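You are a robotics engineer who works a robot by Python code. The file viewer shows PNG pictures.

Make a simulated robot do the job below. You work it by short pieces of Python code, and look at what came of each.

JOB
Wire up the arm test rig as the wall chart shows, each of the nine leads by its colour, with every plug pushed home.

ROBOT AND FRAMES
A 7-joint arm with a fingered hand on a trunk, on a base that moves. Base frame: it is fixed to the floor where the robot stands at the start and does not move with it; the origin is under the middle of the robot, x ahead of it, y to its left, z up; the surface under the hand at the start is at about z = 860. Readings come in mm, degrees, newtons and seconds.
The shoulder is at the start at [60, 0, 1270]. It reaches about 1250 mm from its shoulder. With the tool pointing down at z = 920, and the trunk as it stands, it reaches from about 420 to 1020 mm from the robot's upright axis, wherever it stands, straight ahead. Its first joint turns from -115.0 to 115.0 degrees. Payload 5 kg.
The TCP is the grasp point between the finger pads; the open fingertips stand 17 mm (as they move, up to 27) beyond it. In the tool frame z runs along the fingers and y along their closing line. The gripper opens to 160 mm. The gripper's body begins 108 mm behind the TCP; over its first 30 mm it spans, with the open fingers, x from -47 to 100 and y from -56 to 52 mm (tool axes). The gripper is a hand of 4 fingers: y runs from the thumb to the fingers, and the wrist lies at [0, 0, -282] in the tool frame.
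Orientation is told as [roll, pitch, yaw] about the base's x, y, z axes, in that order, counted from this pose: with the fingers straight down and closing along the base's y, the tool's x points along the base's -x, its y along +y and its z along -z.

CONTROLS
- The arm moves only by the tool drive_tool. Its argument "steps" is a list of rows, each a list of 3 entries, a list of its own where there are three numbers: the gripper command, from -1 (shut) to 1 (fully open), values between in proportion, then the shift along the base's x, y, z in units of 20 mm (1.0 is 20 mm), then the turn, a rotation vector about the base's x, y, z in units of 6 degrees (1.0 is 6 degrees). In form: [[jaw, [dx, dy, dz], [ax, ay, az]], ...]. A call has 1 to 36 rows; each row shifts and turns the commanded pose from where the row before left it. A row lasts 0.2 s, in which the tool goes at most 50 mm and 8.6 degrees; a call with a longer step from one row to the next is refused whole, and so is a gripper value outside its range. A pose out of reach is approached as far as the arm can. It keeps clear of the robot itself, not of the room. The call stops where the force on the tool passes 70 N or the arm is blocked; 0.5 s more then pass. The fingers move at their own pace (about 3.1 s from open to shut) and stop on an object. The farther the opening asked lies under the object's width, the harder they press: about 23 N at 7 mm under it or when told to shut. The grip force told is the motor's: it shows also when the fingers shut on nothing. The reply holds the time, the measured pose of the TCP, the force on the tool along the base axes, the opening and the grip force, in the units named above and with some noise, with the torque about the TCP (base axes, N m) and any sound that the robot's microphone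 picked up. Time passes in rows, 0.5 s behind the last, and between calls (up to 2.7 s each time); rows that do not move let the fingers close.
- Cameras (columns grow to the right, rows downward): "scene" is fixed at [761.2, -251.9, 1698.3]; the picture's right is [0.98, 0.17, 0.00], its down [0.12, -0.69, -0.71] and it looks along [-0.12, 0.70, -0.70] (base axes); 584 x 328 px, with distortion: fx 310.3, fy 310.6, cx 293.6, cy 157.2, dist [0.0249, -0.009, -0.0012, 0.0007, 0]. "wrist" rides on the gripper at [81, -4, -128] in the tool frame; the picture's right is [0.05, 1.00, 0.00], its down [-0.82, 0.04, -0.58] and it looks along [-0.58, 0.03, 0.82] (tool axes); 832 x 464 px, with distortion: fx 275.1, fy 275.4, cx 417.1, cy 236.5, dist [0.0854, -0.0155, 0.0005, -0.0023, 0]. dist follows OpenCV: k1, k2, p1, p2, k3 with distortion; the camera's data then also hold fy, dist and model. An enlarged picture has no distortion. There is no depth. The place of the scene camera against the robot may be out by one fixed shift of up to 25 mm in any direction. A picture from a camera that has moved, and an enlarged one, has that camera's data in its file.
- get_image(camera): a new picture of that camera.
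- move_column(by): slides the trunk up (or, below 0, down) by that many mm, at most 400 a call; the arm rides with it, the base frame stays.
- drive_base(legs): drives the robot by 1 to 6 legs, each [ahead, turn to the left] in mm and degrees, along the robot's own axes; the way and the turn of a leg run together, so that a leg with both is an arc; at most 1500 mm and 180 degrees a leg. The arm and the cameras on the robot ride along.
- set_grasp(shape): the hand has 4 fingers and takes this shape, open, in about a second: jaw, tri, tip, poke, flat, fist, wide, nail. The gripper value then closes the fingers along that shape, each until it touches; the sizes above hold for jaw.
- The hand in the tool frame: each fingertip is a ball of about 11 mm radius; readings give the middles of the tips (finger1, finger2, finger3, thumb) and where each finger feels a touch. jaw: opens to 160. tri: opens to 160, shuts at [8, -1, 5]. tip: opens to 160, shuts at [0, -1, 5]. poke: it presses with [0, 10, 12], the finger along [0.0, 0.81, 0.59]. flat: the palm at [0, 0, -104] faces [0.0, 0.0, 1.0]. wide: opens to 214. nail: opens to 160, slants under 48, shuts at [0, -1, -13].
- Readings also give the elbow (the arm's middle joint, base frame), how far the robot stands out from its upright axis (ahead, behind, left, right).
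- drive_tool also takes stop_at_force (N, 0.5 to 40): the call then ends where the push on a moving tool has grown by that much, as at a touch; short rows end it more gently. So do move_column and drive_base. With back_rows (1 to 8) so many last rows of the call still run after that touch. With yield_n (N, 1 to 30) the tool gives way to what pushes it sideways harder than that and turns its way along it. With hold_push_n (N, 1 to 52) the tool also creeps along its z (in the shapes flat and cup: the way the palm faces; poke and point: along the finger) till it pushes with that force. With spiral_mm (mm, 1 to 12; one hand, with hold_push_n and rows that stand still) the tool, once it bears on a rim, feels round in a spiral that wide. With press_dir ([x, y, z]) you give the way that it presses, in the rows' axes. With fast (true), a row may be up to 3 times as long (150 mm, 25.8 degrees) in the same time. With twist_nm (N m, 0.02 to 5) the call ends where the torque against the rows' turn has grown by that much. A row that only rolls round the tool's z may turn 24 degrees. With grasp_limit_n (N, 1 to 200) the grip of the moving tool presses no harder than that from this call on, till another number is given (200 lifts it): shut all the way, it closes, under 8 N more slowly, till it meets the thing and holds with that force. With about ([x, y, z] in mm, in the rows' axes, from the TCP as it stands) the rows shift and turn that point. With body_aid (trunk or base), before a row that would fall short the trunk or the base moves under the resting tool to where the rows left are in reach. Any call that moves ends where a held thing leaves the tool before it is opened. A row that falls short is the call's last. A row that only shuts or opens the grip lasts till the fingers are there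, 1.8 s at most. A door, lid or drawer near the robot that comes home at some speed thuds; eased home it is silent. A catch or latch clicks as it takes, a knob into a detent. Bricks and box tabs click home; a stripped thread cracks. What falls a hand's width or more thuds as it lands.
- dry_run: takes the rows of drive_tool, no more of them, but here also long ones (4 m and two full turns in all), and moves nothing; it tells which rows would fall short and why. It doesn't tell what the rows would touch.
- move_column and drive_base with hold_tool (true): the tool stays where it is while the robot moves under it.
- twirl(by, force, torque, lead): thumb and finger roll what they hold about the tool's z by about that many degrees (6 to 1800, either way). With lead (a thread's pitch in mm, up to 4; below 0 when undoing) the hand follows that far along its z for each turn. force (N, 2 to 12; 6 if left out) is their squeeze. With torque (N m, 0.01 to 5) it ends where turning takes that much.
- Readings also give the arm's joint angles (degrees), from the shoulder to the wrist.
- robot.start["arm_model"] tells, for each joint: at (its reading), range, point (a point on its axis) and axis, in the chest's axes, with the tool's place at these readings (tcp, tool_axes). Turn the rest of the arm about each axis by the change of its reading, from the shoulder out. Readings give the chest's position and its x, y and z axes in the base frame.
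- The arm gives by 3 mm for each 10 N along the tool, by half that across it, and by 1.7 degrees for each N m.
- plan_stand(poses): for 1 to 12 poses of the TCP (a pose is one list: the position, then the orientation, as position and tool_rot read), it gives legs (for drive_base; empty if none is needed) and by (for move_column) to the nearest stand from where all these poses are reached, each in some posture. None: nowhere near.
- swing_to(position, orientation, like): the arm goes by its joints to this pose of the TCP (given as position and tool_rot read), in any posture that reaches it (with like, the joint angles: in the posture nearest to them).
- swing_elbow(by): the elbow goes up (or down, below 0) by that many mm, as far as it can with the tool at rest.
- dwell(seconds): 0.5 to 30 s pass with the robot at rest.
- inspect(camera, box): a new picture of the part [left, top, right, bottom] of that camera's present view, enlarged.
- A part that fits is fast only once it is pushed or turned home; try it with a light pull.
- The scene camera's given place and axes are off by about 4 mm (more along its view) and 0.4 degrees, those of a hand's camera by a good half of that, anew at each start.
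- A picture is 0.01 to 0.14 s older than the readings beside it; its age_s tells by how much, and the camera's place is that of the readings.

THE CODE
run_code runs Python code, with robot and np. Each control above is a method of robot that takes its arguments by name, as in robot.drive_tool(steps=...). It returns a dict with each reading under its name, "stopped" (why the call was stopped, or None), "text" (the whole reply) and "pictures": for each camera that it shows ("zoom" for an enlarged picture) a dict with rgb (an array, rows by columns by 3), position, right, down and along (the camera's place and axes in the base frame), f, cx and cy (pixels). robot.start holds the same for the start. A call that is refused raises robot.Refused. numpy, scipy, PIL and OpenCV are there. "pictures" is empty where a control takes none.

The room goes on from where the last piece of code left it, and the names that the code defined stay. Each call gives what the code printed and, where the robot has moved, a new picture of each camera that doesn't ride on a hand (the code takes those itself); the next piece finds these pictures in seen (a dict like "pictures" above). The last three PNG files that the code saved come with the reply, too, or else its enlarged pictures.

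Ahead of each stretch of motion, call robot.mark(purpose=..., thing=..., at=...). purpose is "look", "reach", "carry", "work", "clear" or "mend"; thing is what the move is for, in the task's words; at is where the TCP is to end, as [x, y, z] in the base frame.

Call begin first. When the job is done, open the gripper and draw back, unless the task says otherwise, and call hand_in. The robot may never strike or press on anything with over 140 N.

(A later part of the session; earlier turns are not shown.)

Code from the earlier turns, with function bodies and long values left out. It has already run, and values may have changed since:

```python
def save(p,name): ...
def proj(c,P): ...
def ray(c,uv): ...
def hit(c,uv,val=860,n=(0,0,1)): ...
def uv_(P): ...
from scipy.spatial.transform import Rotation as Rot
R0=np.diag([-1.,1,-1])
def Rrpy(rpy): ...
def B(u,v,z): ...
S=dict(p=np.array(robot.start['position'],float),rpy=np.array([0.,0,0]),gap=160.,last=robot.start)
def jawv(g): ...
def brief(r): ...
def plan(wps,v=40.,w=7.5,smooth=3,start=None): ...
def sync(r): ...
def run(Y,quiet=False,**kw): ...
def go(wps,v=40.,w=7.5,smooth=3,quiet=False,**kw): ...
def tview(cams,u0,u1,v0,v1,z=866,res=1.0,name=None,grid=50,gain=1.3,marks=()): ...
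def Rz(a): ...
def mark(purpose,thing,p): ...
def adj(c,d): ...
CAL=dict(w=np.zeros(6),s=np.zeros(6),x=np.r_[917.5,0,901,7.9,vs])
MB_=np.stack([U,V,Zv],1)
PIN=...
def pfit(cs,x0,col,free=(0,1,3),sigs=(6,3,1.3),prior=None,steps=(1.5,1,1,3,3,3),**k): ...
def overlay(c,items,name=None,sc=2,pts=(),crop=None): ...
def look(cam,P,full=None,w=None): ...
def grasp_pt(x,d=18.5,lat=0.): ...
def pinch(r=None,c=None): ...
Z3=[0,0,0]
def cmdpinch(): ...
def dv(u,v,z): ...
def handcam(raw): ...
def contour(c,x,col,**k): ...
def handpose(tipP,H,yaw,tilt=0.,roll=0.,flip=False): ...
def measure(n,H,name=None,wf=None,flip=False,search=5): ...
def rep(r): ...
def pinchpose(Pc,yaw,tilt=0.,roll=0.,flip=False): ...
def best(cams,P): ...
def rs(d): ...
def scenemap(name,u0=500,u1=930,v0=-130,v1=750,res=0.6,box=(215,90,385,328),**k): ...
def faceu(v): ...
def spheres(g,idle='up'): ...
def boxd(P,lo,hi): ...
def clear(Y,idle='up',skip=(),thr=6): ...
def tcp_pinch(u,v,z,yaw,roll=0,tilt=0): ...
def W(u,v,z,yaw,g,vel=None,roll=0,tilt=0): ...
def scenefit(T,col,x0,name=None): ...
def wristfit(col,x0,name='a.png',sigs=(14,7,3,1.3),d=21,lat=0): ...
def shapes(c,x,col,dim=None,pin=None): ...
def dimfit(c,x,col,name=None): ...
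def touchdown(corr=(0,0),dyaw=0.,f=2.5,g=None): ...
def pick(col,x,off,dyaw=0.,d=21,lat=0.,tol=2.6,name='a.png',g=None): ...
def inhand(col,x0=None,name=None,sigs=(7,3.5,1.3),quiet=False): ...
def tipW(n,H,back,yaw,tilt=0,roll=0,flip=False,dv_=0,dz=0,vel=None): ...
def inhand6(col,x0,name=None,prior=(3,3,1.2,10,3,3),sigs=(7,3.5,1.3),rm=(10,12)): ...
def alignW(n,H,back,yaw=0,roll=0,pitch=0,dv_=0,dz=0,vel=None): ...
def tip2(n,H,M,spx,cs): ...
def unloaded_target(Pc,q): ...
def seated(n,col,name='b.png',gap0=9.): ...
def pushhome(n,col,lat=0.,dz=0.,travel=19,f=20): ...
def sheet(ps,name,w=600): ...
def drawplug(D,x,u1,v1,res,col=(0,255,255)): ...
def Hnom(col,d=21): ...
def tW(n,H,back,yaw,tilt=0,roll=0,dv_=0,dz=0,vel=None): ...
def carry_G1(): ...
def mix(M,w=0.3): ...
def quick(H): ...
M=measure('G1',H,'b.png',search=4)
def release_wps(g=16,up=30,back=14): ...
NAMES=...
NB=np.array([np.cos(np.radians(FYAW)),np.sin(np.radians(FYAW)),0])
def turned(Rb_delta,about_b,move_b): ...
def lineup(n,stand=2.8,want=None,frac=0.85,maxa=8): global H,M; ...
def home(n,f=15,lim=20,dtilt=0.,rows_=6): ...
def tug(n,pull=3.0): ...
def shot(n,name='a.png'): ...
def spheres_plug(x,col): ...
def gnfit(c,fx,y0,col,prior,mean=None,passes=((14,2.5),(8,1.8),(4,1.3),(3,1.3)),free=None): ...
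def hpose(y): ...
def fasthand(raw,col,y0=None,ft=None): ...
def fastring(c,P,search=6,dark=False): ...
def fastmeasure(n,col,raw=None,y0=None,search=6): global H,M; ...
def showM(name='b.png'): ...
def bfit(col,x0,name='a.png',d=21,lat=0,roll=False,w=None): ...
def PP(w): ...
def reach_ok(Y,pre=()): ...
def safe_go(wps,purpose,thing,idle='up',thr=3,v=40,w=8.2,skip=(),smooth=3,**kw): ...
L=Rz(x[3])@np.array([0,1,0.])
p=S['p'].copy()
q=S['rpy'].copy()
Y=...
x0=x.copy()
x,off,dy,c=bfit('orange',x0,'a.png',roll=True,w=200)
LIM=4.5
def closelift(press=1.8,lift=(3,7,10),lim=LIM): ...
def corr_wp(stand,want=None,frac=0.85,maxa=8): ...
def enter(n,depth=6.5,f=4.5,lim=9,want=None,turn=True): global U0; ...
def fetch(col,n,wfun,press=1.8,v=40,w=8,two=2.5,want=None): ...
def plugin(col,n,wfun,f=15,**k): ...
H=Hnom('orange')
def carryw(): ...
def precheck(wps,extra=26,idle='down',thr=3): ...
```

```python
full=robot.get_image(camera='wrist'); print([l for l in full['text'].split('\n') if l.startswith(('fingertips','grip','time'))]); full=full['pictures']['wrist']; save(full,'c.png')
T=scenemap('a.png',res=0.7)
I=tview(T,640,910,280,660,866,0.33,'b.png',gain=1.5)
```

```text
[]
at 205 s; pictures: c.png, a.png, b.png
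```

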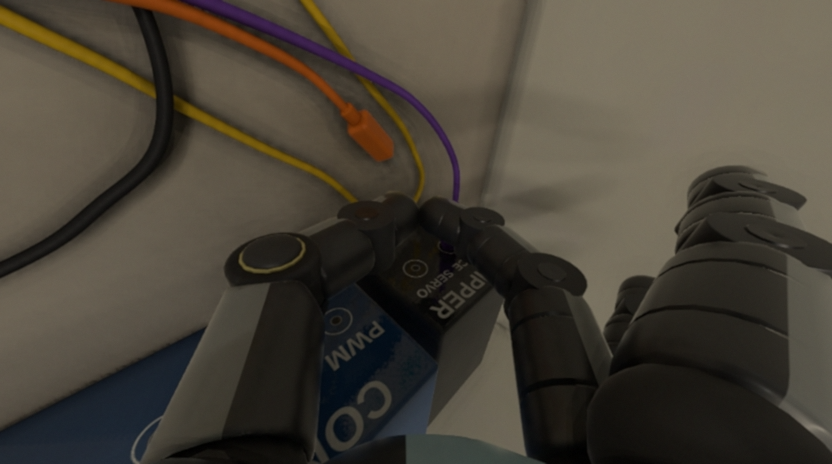

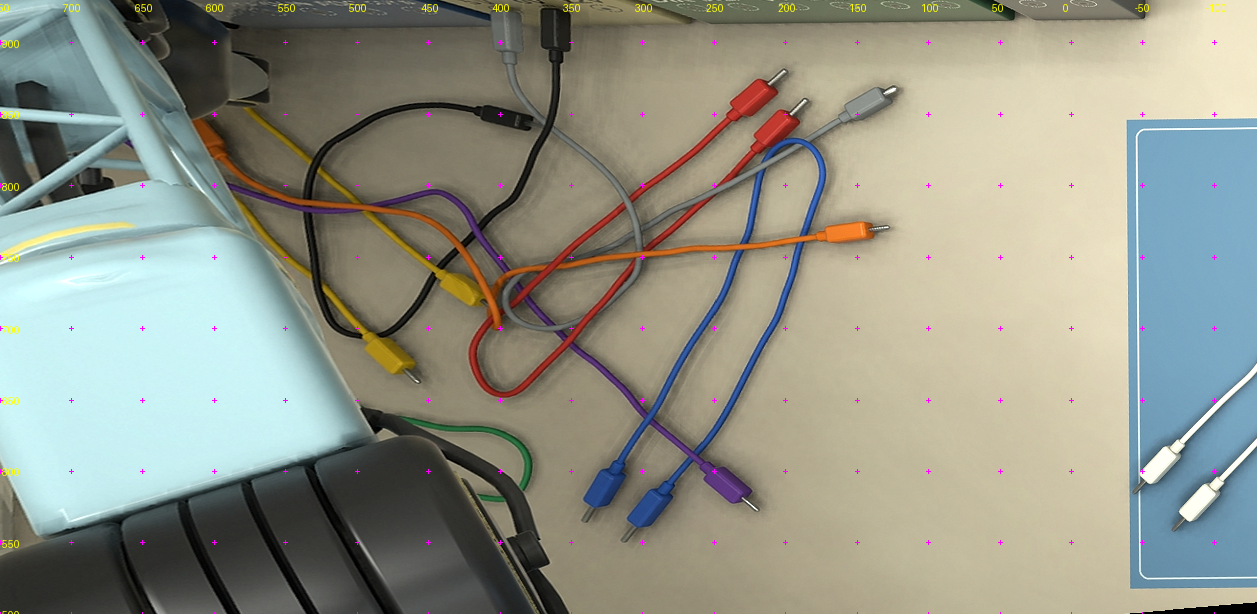

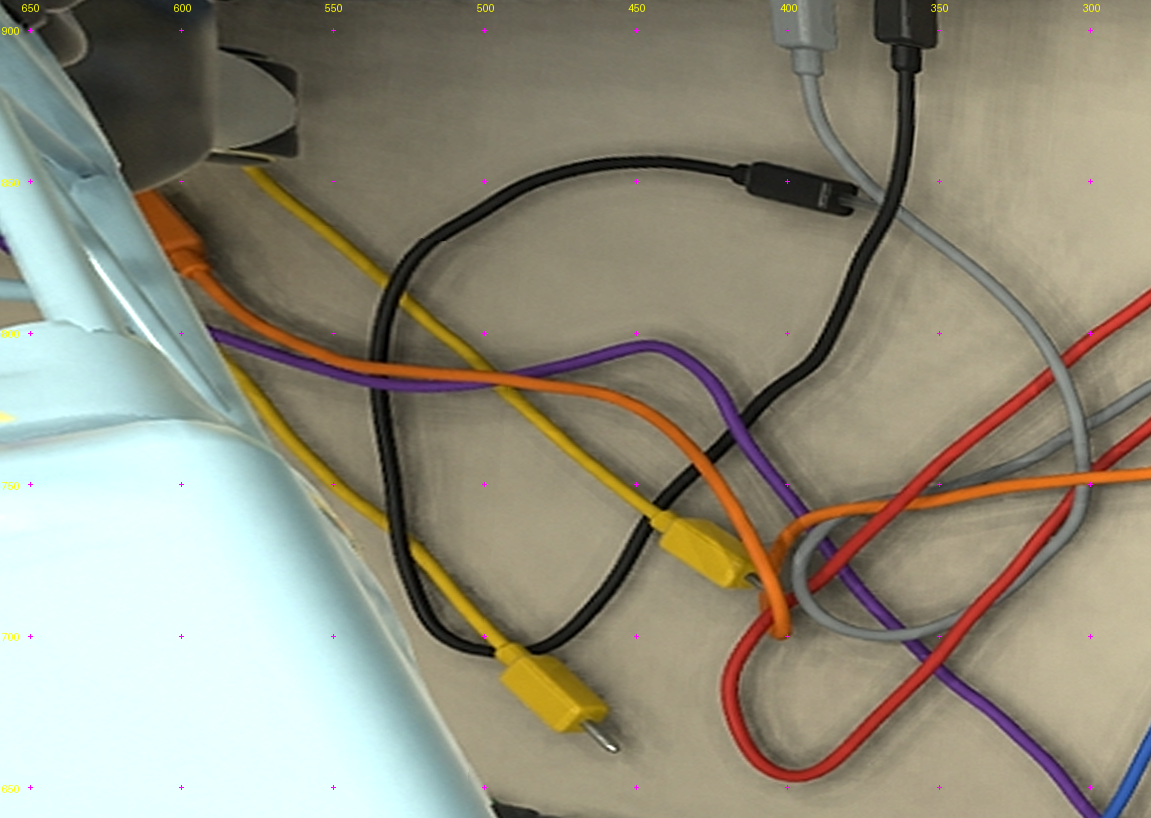

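```python
h=H['h']; mean=np.array([21.5,-0.8,0,0,-13.1,0]); res=[]
for dd,pp in ((0,0),(0,-8),(0,-16),(-2,-12),(-3,-4),(0,-22)):
    y,gd=gnfit(h,hpose,mean+[dd,0,0,pp,0,0],'orange',(3,1.2,5,10,1.0,10),mean); res.append((gd,y)); print(round(gd,2),y.round(1))
y=max(res,key=lambda t:t[0])[1]; overlay(h,[(hpose(y),'orange')],'b.png',1.4)
fa=adj(full,CAL['w']); P=uv_(hit(fa,(372,137),866)); print(P)
x,off,dy,c=bfit('orange',np.r_[P[0]+8,P[1]+11,866.2,55,0,0],'a.png',roll=True,w=200)
```

```text
0.94 [ 19.7  -0.4   1.2   1.9 -13.2  -6.2]
0.96 [ 21.2  -0.3   1.7 -12.2 -13.3  -7.1]
0.94 [ 21.2  -0.3   1.7 -12.3 -13.3  -7.5]
0.96 [ 21.2  -0.3   1.7 -12.3 -13.3  -7.5]
0.98 [ 21.2  -0.3   1.7 -12.4 -13.3  -7.1]
0.98 [ 21.2  -0.3   1.7 -12.5 -13.3  -8. ]
[833.85489554 610.4650176  866.        ]
bench fit orange [8.440e+02 6.198e+02 8.659e+02 4.310e+01 3.000e-01 4.350e+01] good 0.98 off [-38.6  -3.9] = ahead/left [-30.8  23.6] dyaw 44.5 pinch [867.3 609.3 904.3]
at 205 s; pictures: b.png, a.png
```

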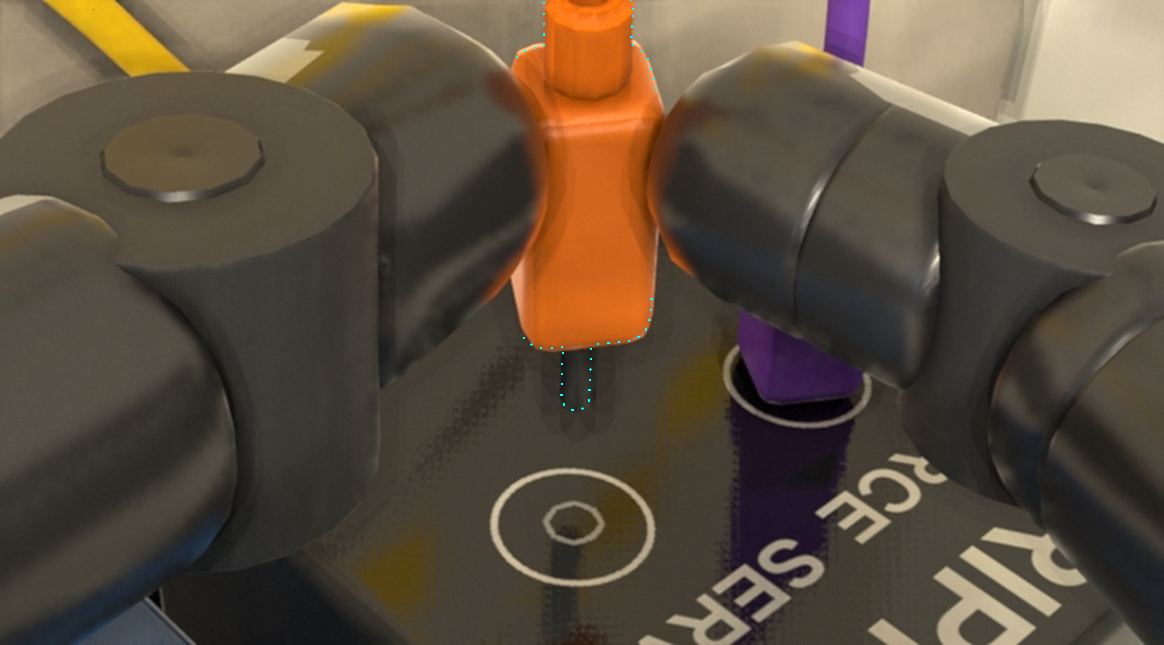

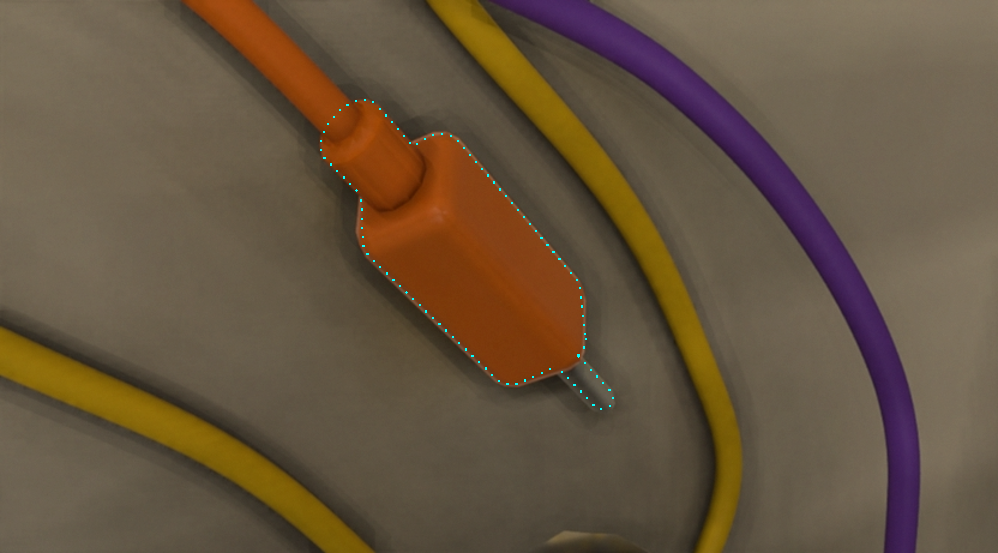

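```python
XO2=x.copy(); sync(S['last']); c0=cmdpinch()
wps=[W(c0[0]-25,c0[1]-18,c0[2]+22,0,14,roll=40),W(760,460,950,15,24,roll=12),W(722,400,935,18,24)]
r=safe_go(wps,'mend','the orange lead at the knot, for slack','both',v=36,w=8)
full=robot.get_image(camera='wrist')['pictures']['wrist']; save(full,'c.png')
cw=look('wrist',[715,395,875],full,w=260); overlay(cw,[],'a.png',1.4)
cs=best(T,[715,398,870]); overlay(cs,[],'b.png',1.4)
```

```text
clear: {} of 10
stopped: None | uvz [720.4 399.8 940. ] | time=207.8 position=[589.4, 575.7, 940.0] tool_rot=[0.0, -0.3, 33.4] contact_force=[1.3, 0.0, 0.2] wrist_torque=[-0.01, -0.03, 0.02] finger_gap=24.1 grip_force=0.1 fingertips=[[29.9, 125.2, -15.5], [-0.3, 22.2, 6.0], [-29.6, 125.1, -14.8], [0.1, -24.7, 3.6]] joint angles=[22.2, 34.8, 38.9, 96.0, -25.0, 58.0, -57.8]
   > joints allow a turn about the tool's z of: [260.0, -30.0]
   err [-1.5 -0.6  0.1] rows 10
at 208 s; pictures: scene, c.png, a.png, b.png
```

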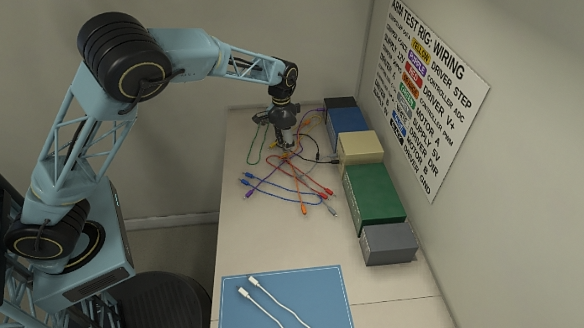

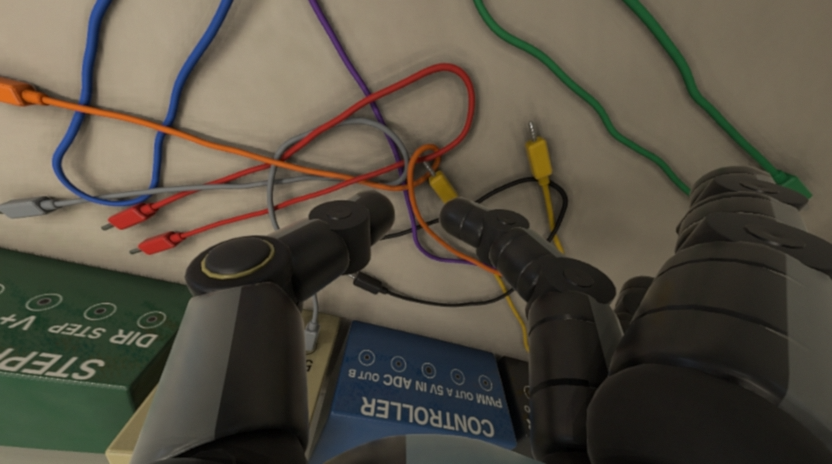

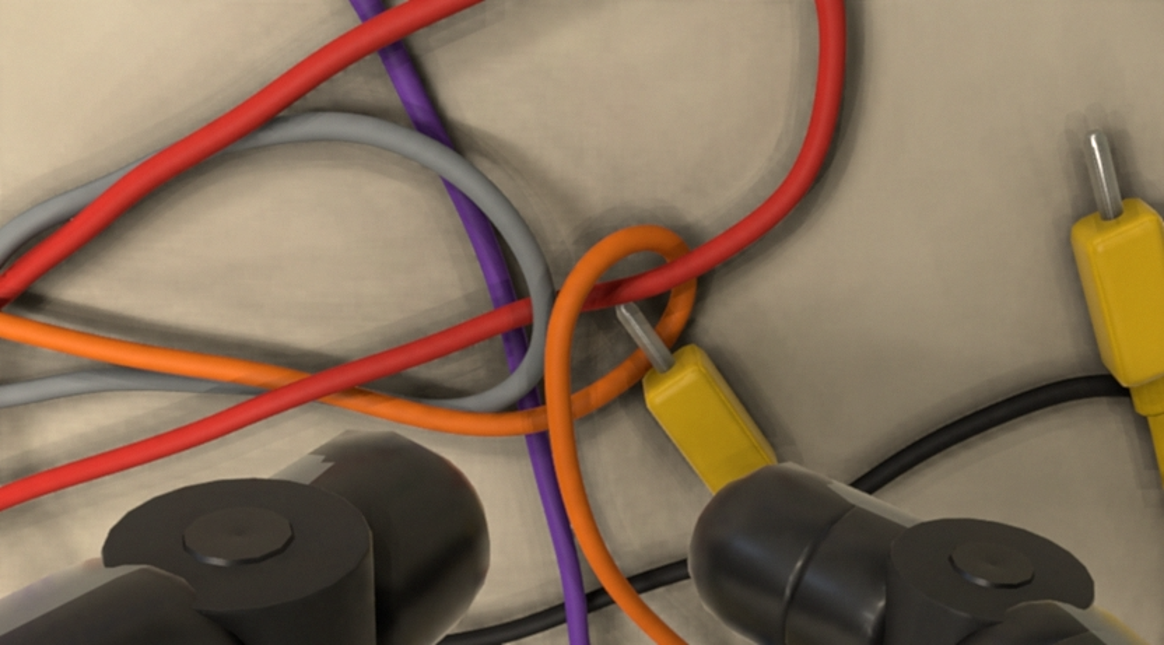

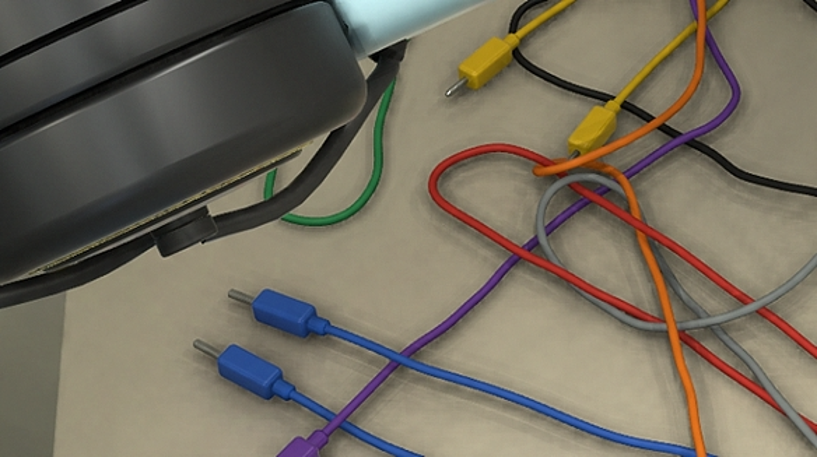

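```python
def curve3(ca,pa,cb,pb):
    pb=np.array(pb,float); t=np.linspace(0,len(pb)-1,200); Q=np.stack([np.interp(t,np.arange(len(pb)),pb[:,k]) for k in(0,1)],1); out=[]
    for a in pa:
        o,d=ray(ca,a); zs=np.linspace(858,915,115); P=o+((zs-o[2])/d[2])[:,None]*d; q,_=proj(cb,P)
        D_=np.linalg.norm(q[:,None]-Q[None],axis=2).min(1); i=np.argmin(D_); out.append(uv_(P[i])); print(uv_(P[i]).round(1),round(D_[i],1))
    return np.array(out)
C=curve3(cw,np.array([(620,243),(575,285),(558,360),(563,450),(590,545),(640,615)])/1.4,cs,np.array([(537,171),(570,163),(620,143),(665,118),(692,85),(702,40)])/1.4)
for nm,px,zz in (('Y1 front corner',(645,380),872),('Y1 front corner2',(700,350),872),('purple',(545,480),863),('purple',(575,600),866),('grey tip',(540,330),869),('black',(620,590),863)):
    print(nm,uv_(hit(cw,np.array(px)/1.4,zz)).round(1))
```

```text
[702.4 396.2 872.5] 0.3
[708.9 391.5 878.5] 0.2
[720.2 393.  880.5] 0.4
[734.2 399.1 880.5] 0.4
[749.6 409.8 879.5] 0.2
[762.8 424.7 874.5] 0.1
Y1 front corner [721.6 408.4 872. ]
Y1 front corner2 [713.7 414.6 872. ]
purple [749.2 401.  863. ]
purple [769.3 414.5 866. ]
grey tip [721. 390. 869.]
black [766.  422.3 863. ]
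at 208 s; pictures: none, as the robot has not moved
```

```python
yw=36; Lb=np.array([-np.sin(np.radians(yw)),np.cos(np.radians(yw))]); g=np.array([744,405.7])-2.5*Lb
e=pinch(c=cw)-cmdpinch(); print('cam - cmd',e.round(1)); g=g-e[:2]
wps=[W(g[0]-2,g[1]-1,905,yw,14),W(g[0],g[1],882.5-e[2],yw,14,9)]
r=safe_go(wps,'mend','the orange lead at the knot, for slack','both',v=20,w=8)
c=look('wrist',[744,405,878],w=220); overlay(c,[],'a.png',1.3)
```

```text
cam - cmd [-0.4 -1.3  0.3]
clear: {'bench': (7.7, 'nail', 6)} of 7
stopped: None | uvz [746.2 405.3 887.7] | time=209.6 position=[612.8, 587.8, 887.7] tool_rot=[0.1, -0.1, 51.2] contact_force=[0.1, -0.7, 1.4] wrist_torque=[0.01, 0.02, 0.03] finger_gap=13.9 grip_force=0.2 fingertips=[[29.9, 125.2, -15.5], [-0.1, 17.8, 6.3], [-29.8, 123.9, -15.5], [-0.3, -19.9, 4.3]] joint angles=[23.1, 41.7, 41.1, 93.7, -31.5, 56.7, -72.3]
   > touch: [-, [6.2, 18.5, 16.3], -, -]
   > joints allow a turn about the tool's z of: [280.0, -30.0]
   err [0.2 0.4 0.6] rows 7
at 210 s; pictures: scene, a.png
```

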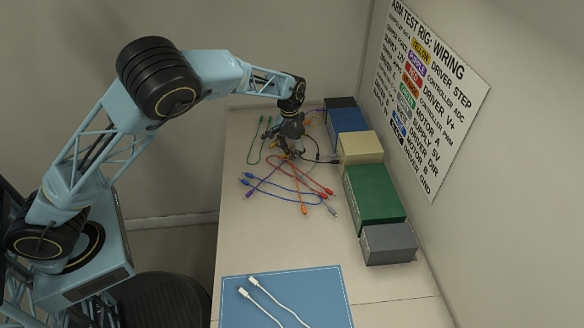

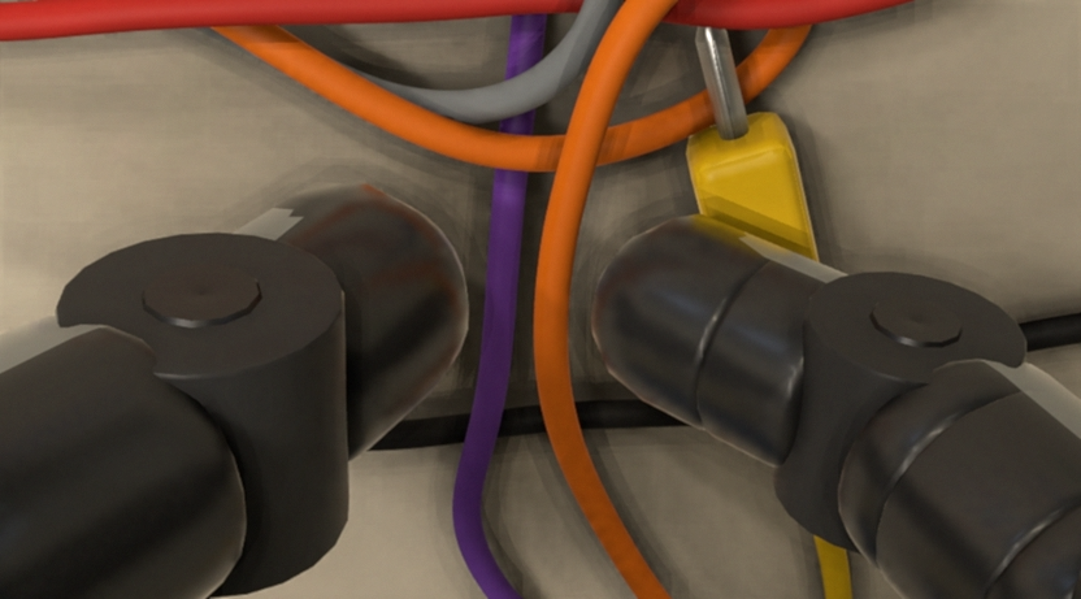

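```python
p=S['p'].copy(); q=S['rpy'].copy()
Y=np.vstack([np.r_[p,q,14]]+[np.r_[p,q,0]]*3); Y2=plan([(p+B(10,1,10),q,0,7),(p+B(88,14,20),q+[0,0,-8],0,13)],smooth=2,start=(p,q,0))
Y=np.vstack([Y,Y2[1:]]); clear(Y,'both',thr=12)
mark('mend','the orange lead at the knot, draw slack toward GRIPPER SERVO',Y[-1][:3]); r=run(Y,grasp_limit_n=9)
full=robot.get_image(camera='wrist')['pictures']['wrist']; save(full,'c.png')
T=scenemap('a.png',res=0.7)
```

```text
clear: {'bench': (7.7, 'nail', 3)} of 14
stopped: None | uvz [835.2 417.5 908.2] | time=213.1 position=[695.4, 623.1, 908.2] tool_rot=[-0.1, 0.0, 43.3] contact_force=[-0.7, 0.6, 0.1] wrist_torque=[0.01, -0.01, -0.02] finger_gap=0.1 grip_force=8.4 fingertips=[[29.6, 100.3, 2.3], [-0.6, 11.2, 8.3], [-30.6, 98.4, 3.5], [-0.2, -11.8, 6.1]] joint angles=[19.3, 48.0, 37.8, 76.8, -30.2, 65.3, -71.0]
   > joints allow a turn about the tool's z of: [280.0, -80.0]
   err [ 1.6 -1.   1.1] rows 13
at 213 s; pictures: scene, c.png, a.png
```

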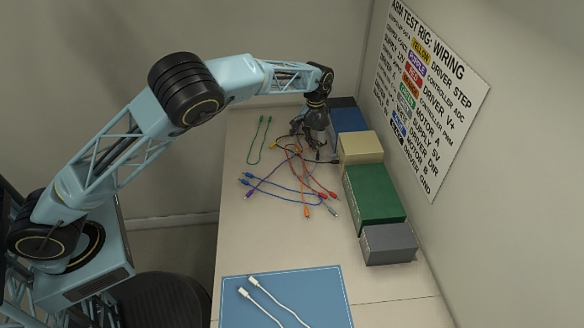

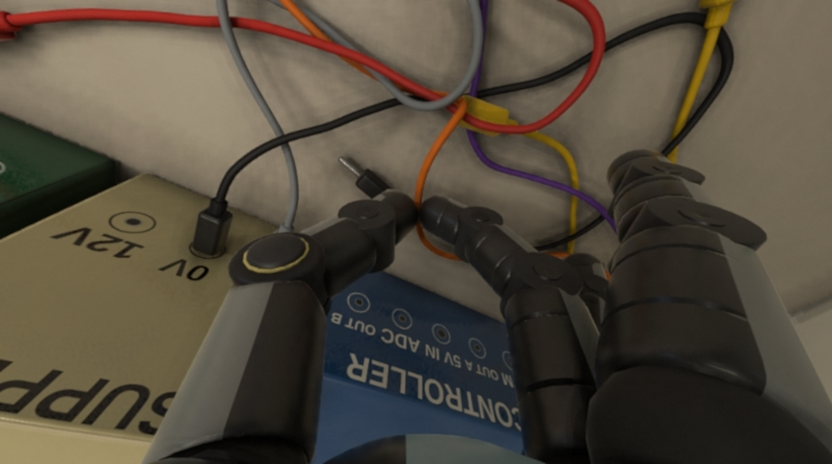

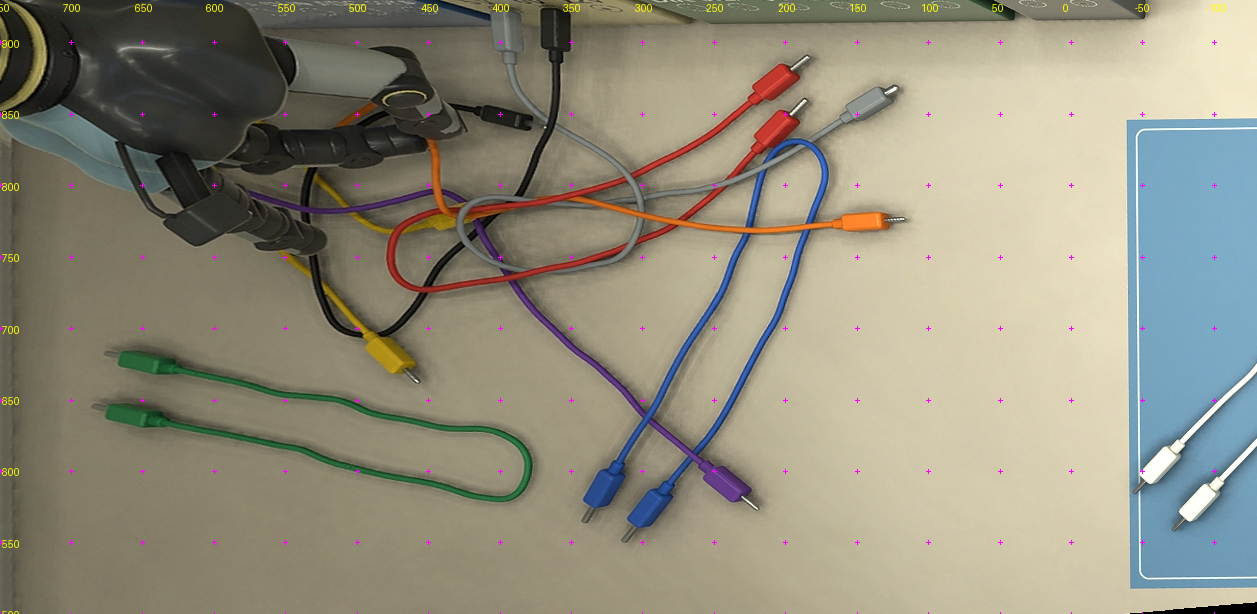

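```python
cw=look('wrist',[785,415,878],full,w=250); overlay(cw,[],'a.png',1.4)
I=tview(T,700,860,290,540,866,0.22,'b.png',gain=1.5)
```

```text
at 213 s; pictures: a.png, b.png
```

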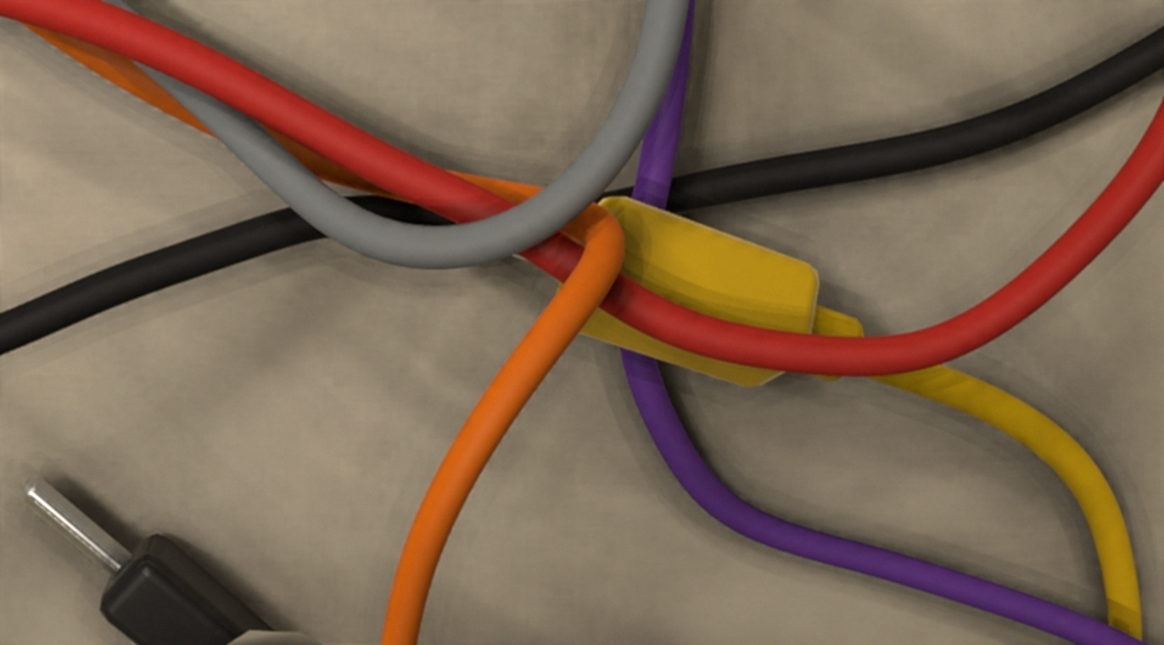

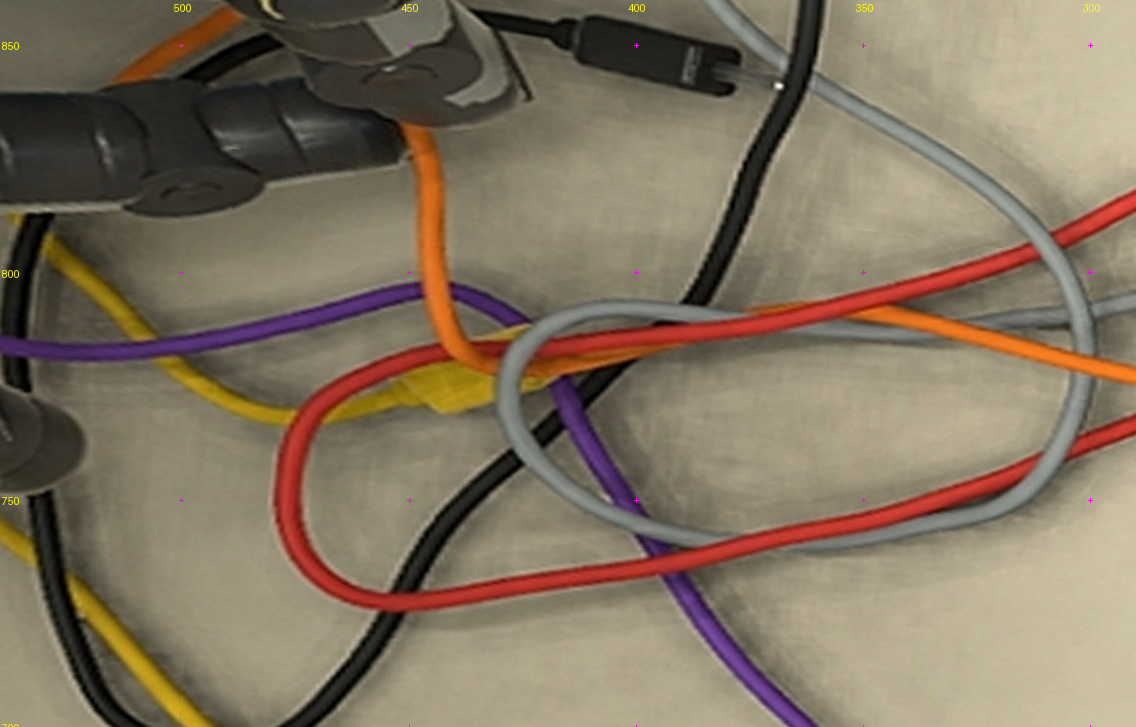

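```python
p=S['p'].copy(); q=S['rpy'].copy()
wr=[(p+B(-3,0,-8),q,0,8),(p+B(-3,0,-8),q,16),(p+B(-5,5,22),q,16,20)]
mark('clear','the orange lead at the knot',wr[-1][0]); r=go(wr,smooth=2,quiet=True)
g=grasp_pt(XO2,21)
wps=[W(825,540,935,38,10),W(g[0],g[1],915,43,6)]
r=safe_go(wps,'mend','the dropped orange plug','both',v=36,w=8)
full=robot.get_image(camera='wrist')['pictures']['wrist']; save(full,'c.png')
T=scenemap('b.png',res=0.7)
x,off,dy,c=bfit('orange',XO2,'a.png',roll=True,w=220)
```

```text
clear: {} of 8
stopped: None | uvz [826.4 603.3 921.7] | time=217.3 position=[637.9, 800.0, 921.7] tool_rot=[0.0, 0.1, 58.4] contact_force=[-0.4, 0.3, 0.2] wrist_torque=[0.02, -0.04, 0.02] finger_gap=6.5 grip_force=0.1 fingertips=[[29.9, 122.4, -13.5], [-0.5, 11.2, 6.0], [-30.4, 123.4, -13.6], [-0.4, -14.7, 2.5]] joint angles=[1.9, 59.9, 39.2, 50.7, -33.9, 78.5, -79.9]
   > joints allow a turn about the tool's z of: [270.0, -100.0]
   err [-1.6 -2.7  1.8] rows 8
bench fit orange [ 8.489e+02  6.031e+02  8.662e+02  5.900e+01 -1.000e-01  3.210e+01] good 0.65 off [  9.5 -19.3] = ahead/left [-11.6 -18.1] dyaw 15.9 pinch [828.5 604.4 918.4]
at 217 s; pictures: scene, c.png, b.png, a.png
```

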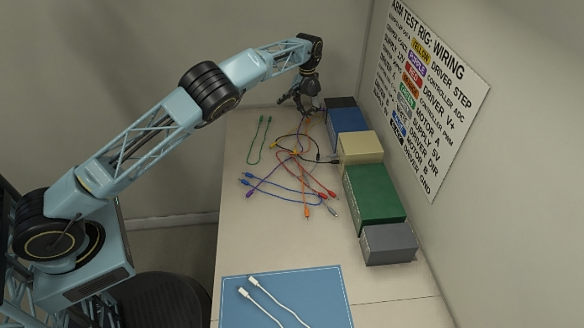

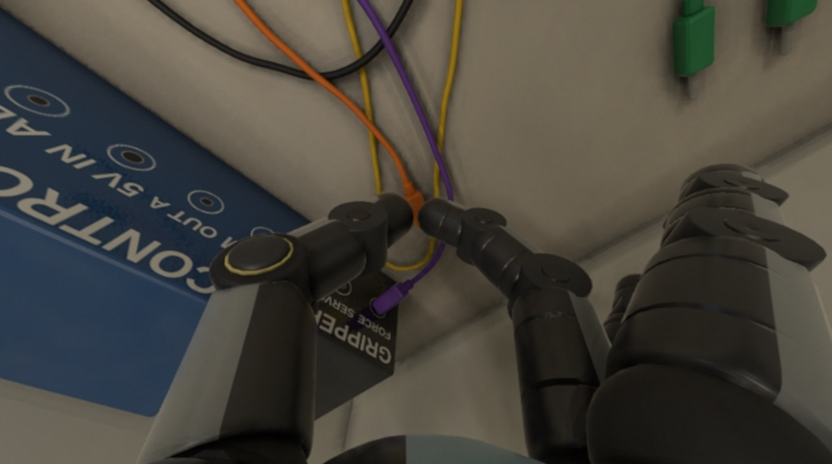

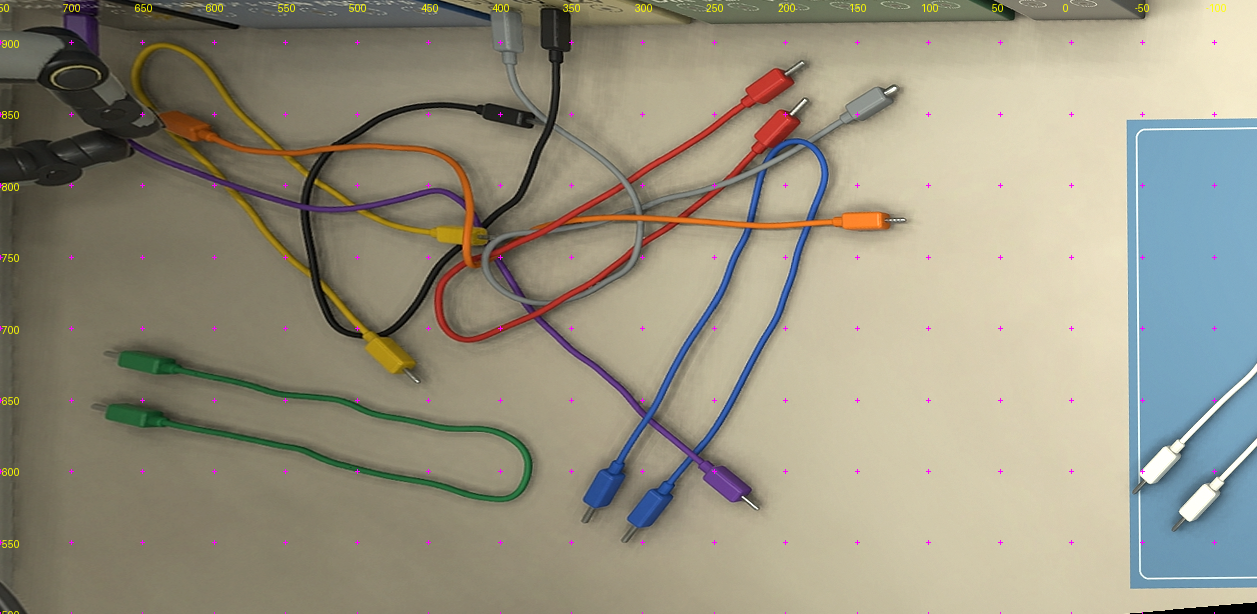

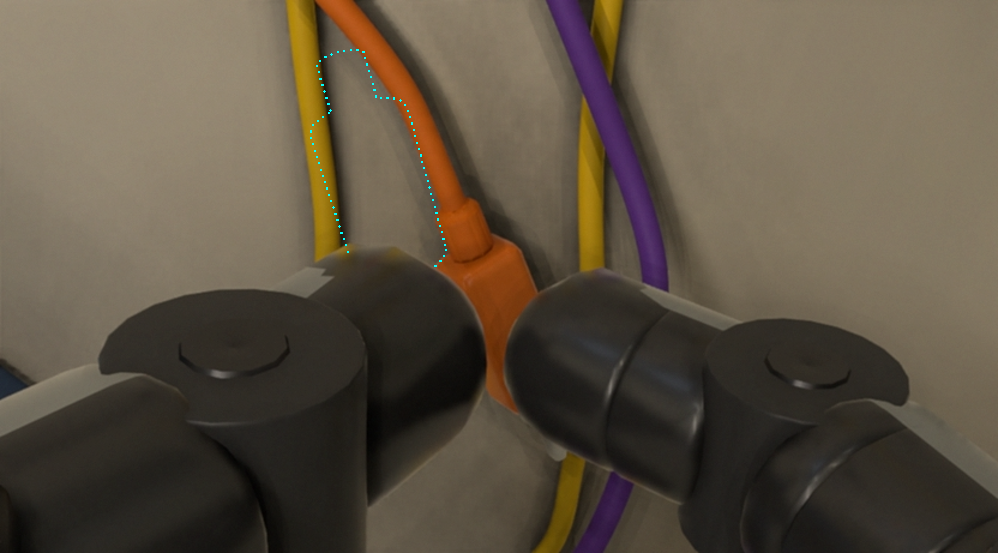

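```python
cs=best(T,[842,620,868]); c['mask']=c['mask']
res=[]
for yw in (62,72):
  for ro in (0,22,45,67):
    x0=np.r_[846,630,867,yw,0,ro]; xx,s=pfit([cs,c],x0,'orange',free=(0,1,2,3,5),sigs=(8,4,2,1.3),prior=(9,9,2,15,3,40)); res.append((s,xx)); print(round(s,2),xx.round(1))
x=max(res,key=lambda t:t[0])[1]
overlay(c,[(x,'orange')],'a.png',1.2); overlay(cs,[(x,'orange')],'b.png',4,crop=(x[:3],900,600))
```

```text
1.25 [848.1 632.8 868.1  67.4   0.  -20.8]
1.16 [849.1 632.3 867.9  65.5   0.   27.5]
1.2 [849.2 632.8 866.8  66.2   0.   45.6]
1.25 [848.  632.9 868.1  67.6   0.   67.1]
1.25 [848.1 632.8 868.1  67.4   0.  -16.8]
1.16 [849.2 632.4 867.7  65.7   0.   30.5]
1.25 [848.  632.9 868.   67.6   0.   67.3]
1.25 [848.1 632.8 868.1  67.4   0.   66.1]
at 217 s; pictures: a.png, b.png
```

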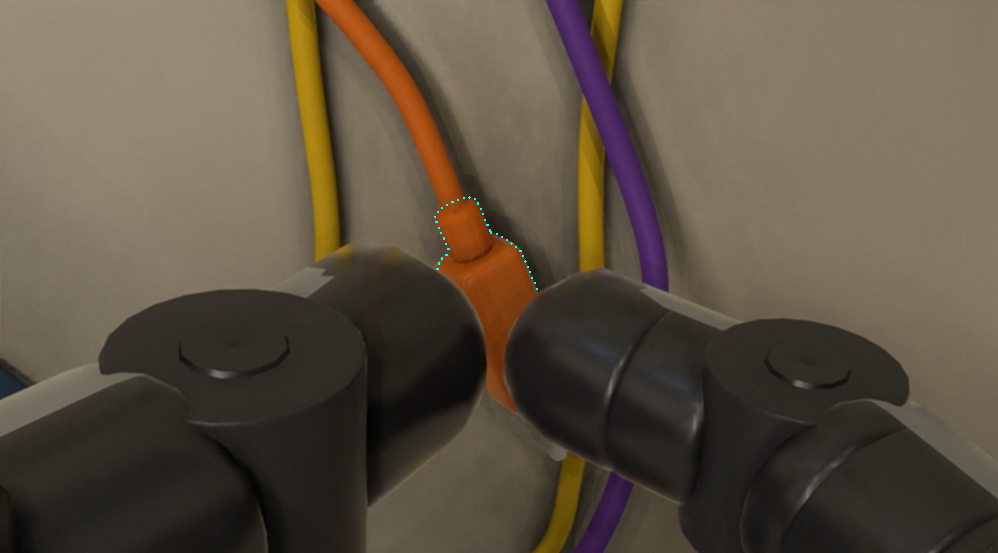

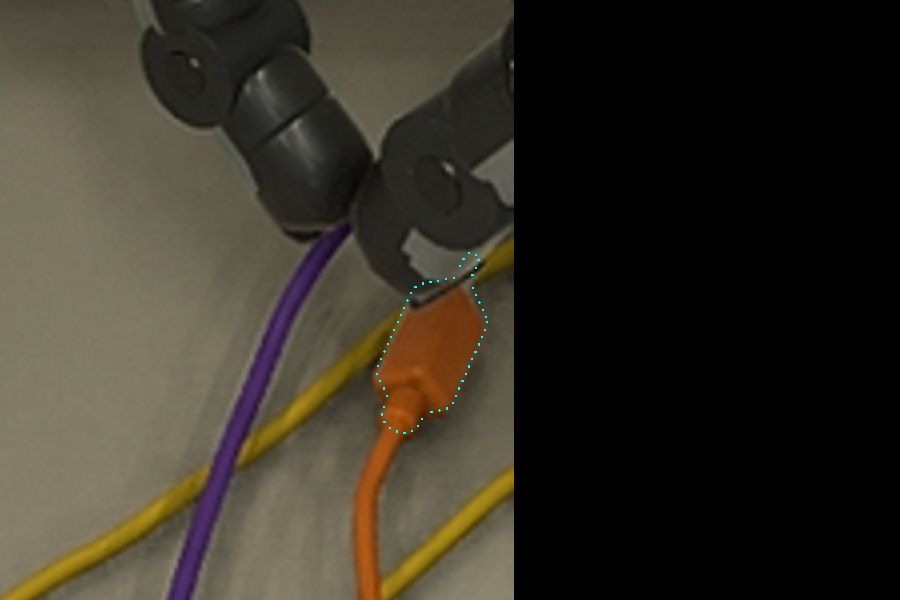

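```python
XO2=x.copy(); R=Rz(x[3]); g=grasp_pt(x,21)
for nm,px,zz in (('Y2',(590,250),862.3),('Y2',(572,470),862.3),('Y1',(328,250),862.3),('purple',(653,270),872)):
    P=uv_(hit(c,np.array(px)/1.2,zz)); print(nm,P.round(0),((P-np.r_[g,0])@R)[:2].round(1))
e=pinch(c=c)-cmdpinch(); print(e.round(1))
t=np.r_[g,0]+R@np.array([0,4.0,0])-e; yw=60
wps=[W(t[0],t[1],903,yw,4),W(t[0],t[1],889-e[2],yw,4,8)]
r=safe_go(wps,'mend','the dropped orange plug, press it flat','up',v=20,w=8,smooth=2)
if r:
    x,off,dy,c=bfit('orange',XO2,'b.png',roll=True,w=200)
```

```text
Y2 [826. 622. 862.] [ 2.7 16.2]
Y2 [857. 652. 862.] [42.7 -0.8]
Y1 [856. 593. 862.] [-12.4 -22.9]
purple [819. 627. 872.] [ 4.6 25.2]
[-0.2 -1.1  3.4]
clear: {} of 6
stopped: None | uvz [836.2 616.1 890.8] | time=219.0 position=[644.0, 814.9, 890.8] tool_rot=[0.1, 0.1, 75.1] contact_force=[0.3, 0.0, 0.6] wrist_torque=[-0.01, 0.02, 0.0] finger_gap=4.6 grip_force=0.1 fingertips=[[30.2, 125.5, -15.1], [0.1, 12.8, 6.9], [-30.7, 125.5, -14.7], [0.4, -15.1, 4.2]] joint angles=[1.1, 63.6, 40.6, 47.7, -36.5, 78.3, -96.4]
   > joints allow a turn about the tool's z of: [290.0, -80.0]
   err [-0.3  0.   0.3] rows 6
bench fit orange [8.471e+02 6.319e+02 8.663e+02 6.940e+01 1.000e-01 6.860e+01] good 0.93 off [ 3.7 -3.5] = ahead/left [-2.  -4.7] dyaw 9.5 pinch [835.9 615.8 886. ]
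at 219 s; pictures: scene, b.png
```

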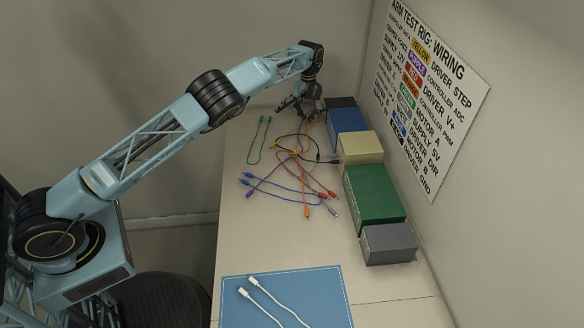

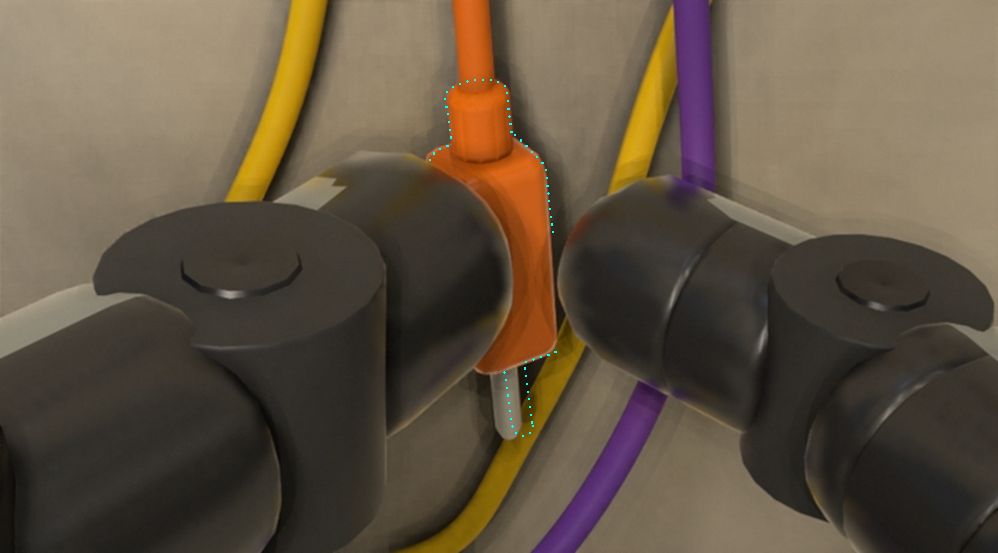

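```python
F=Rz(62)@np.array([1,0,0.]); q=S['rpy'].copy(); pa=S['p']+B(*(-F*1.5))+[0,0,-0.7]
r=run(plan([(pa,q,4,2),(pa+[0,0,-6],q,4,1.3)],smooth=1),stop_at_force=2.0); print(pinch().round(1))
if r['stopped']:
    L=Rz(55)@np.array([0,1,0.]); p=S['p'].copy(); q=S['rpy'].copy()
    Y=np.array([np.r_[p+B(*(-L*a+[0,0,-b])),q+[0,0,-t_],4] for a,b,t_ in((0,0,0),(2,1.5,2),(4,2.9,5),(5.7,4.1,9),(7,4.3,14))])
    r=run(Y)
    x0=x.copy(); x0[:2]=pinch()[:2]+(Rz(50)@np.array([21,0,0]))[:2]; x0[3]=50; x0[5]=0
    x,off,dy,c=bfit('orange',x0,'a.png',roll=True,w=200)
```

```text
stopped: stopped in row 5: the force on the tool changed by as much as was asked; the commanded pose now lies on the row's line, as far along as the tool got | uvz [833.8 614.  890.1] | time=220.5 position=[642.2, 812.2, 890.1] tool_rot=[0.1, 0.1, 75.0] contact_force=[0.9, 0.7, 1.3] wrist_torque=[-0.02, -0.03, 0.01] finger_gap=3.8 grip_force=0.2 fingertips=[[30.2, 125.5, -15.1], [0.1, 12.8, 6.9], [-30.7, 125.5, -14.7], [0.5, -15.5, 5.1]] joint angles=[1.3, 63.5, 40.5, 48.3, -36.5, 77.9, -96.2]
   > touch: [-, -, -, [0.9, -8.0, 12.6]]
   > joints allow a turn about the tool's z of: [290.0, -80.0]
   > stopped in row 5: the force on the tool changed by as much as was asked; the commanded pose now lies on the row's line, as far along as the tool got
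   err [0. 0. 0.] rows 6
[833.7 614.  885.2]
stopped: None | uvz [841.5 611.5 886.1] | time=221.8 position=[650.3, 811.9, 886.1] tool_rot=[-0.2, -0.2, 61.1] contact_force=[-1.7, -0.2, 5.1] wrist_torque=[0.03, 0.02, 0.04] finger_gap=7.9 grip_force=0.1 fingertips=[[30.2, 125.5, -15.1], [-0.4, 12.5, 4.6], [-30.7, 125.5, -14.7], [-0.6, -16.4, 3.8]] joint angles=[0.9, 63.2, 38.0, 48.1, -34.5, 76.9, -83.6]
   > touch: [-, [-1.5, 8.0, 12.7], -, -]
   > joints allow a turn about the tool's z of: [280.0, -90.0]
   err [1.5 2.1 0.3] rows 4
bench fit orange [ 8.488e+02  6.301e+02  8.655e+02  6.810e+01 -3.000e-01 -2.300e+00] good 0.96 off [-1.7 -0.4] = ahead/left [-1.   1.4] dyaw 22.2 pinch [842.6 611.  880.2]
at 222 s; pictures: scene, a.png
```

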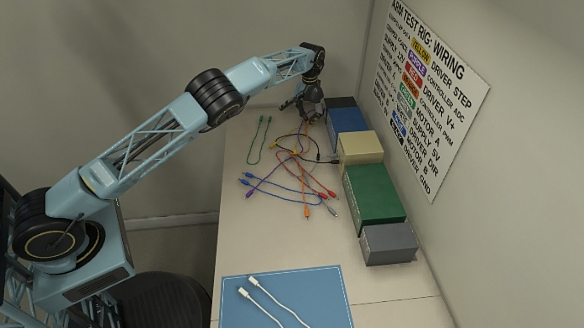

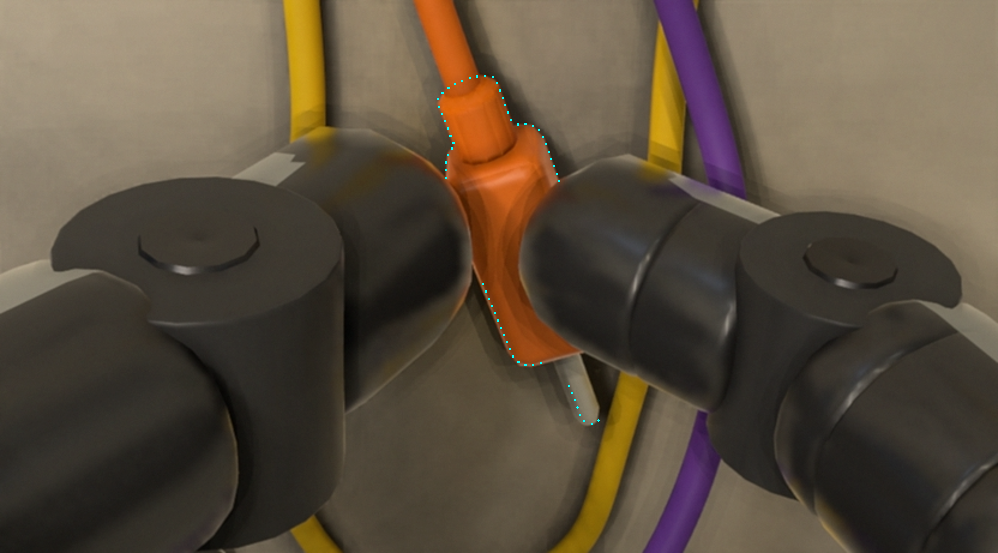

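```python
L=Rz(46)@np.array([0,1,0.]); F=Rz(46)@np.array([1,0,0.]); p=S['p'].copy(); q=S['rpy'].copy()
p1=p+B(*(L*1.5-F*1.0))+[0,0,-0.5]; p2=p1+[0,0,-4.2]
rows=[(p,q,4),(p1,q,12.5),((p1+p2)/2,q,12.5),(p2,q,12.5),(p2,q,0),(p2,q,0)]+[(p2,q+[0,0,-a],0) for a in(6,13,20,26)]+[(p2,q+[0,0,-26],13),(p2,q+[0,0,-26],13)]+[(p2,q+[0,0,-a],13) for a in(19,12,5,0)]
Y=np.array([np.r_[a,b,c_] for a,b,c_ in rows]); clear(Y,'both',thr=5)
r=run(Y,grasp_limit_n=5)
x0=x.copy(); x0[:2]=pinch()[:2]+(Rz(50)@np.array([21,0,0]))[:2]; x0[3]=50; x0[5]=0
x,off,dy,c=bfit('orange',x0,'a.png',roll=True,w=200)
```

```text
clear: {'wall': (-0.1, 'idle', 11), 'bench': (1.7, 'nail', 15)} of 16
stopped: None | uvz [838.3 610.5 879.5] | time=225.6 position=[647.5, 810.1, 879.5] tool_rot=[0.2, -0.3, 61.1] contact_force=[-0.5, 0.6, 1.3] wrist_torque=[0.0, 0.02, -0.03] finger_gap=12.8 grip_force=0.0 fingertips=[[29.7, 123.7, -12.2], [0.1, 17.4, 7.5], [-29.9, 119.9, -11.1], [-0.3, -19.3, 4.0]] joint angles=[0.8, 62.9, 37.0, 49.1, -33.3, 75.9, -83.7]
   > joints allow a turn about the tool's z of: [280.0, -90.0]
   err [ 0.5  0.4 -1.6] rows 15
bench fit orange [ 8.566e+02  6.253e+02  8.658e+02  4.470e+01  1.000e-01 -2.670e+01] good 0.89 off [2.3 0.5] = ahead/left [ 2.  -1.3] dyaw -1.0 pinch [839.3 609.9 875.7]
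at 226 s; pictures: scene, a.png
```

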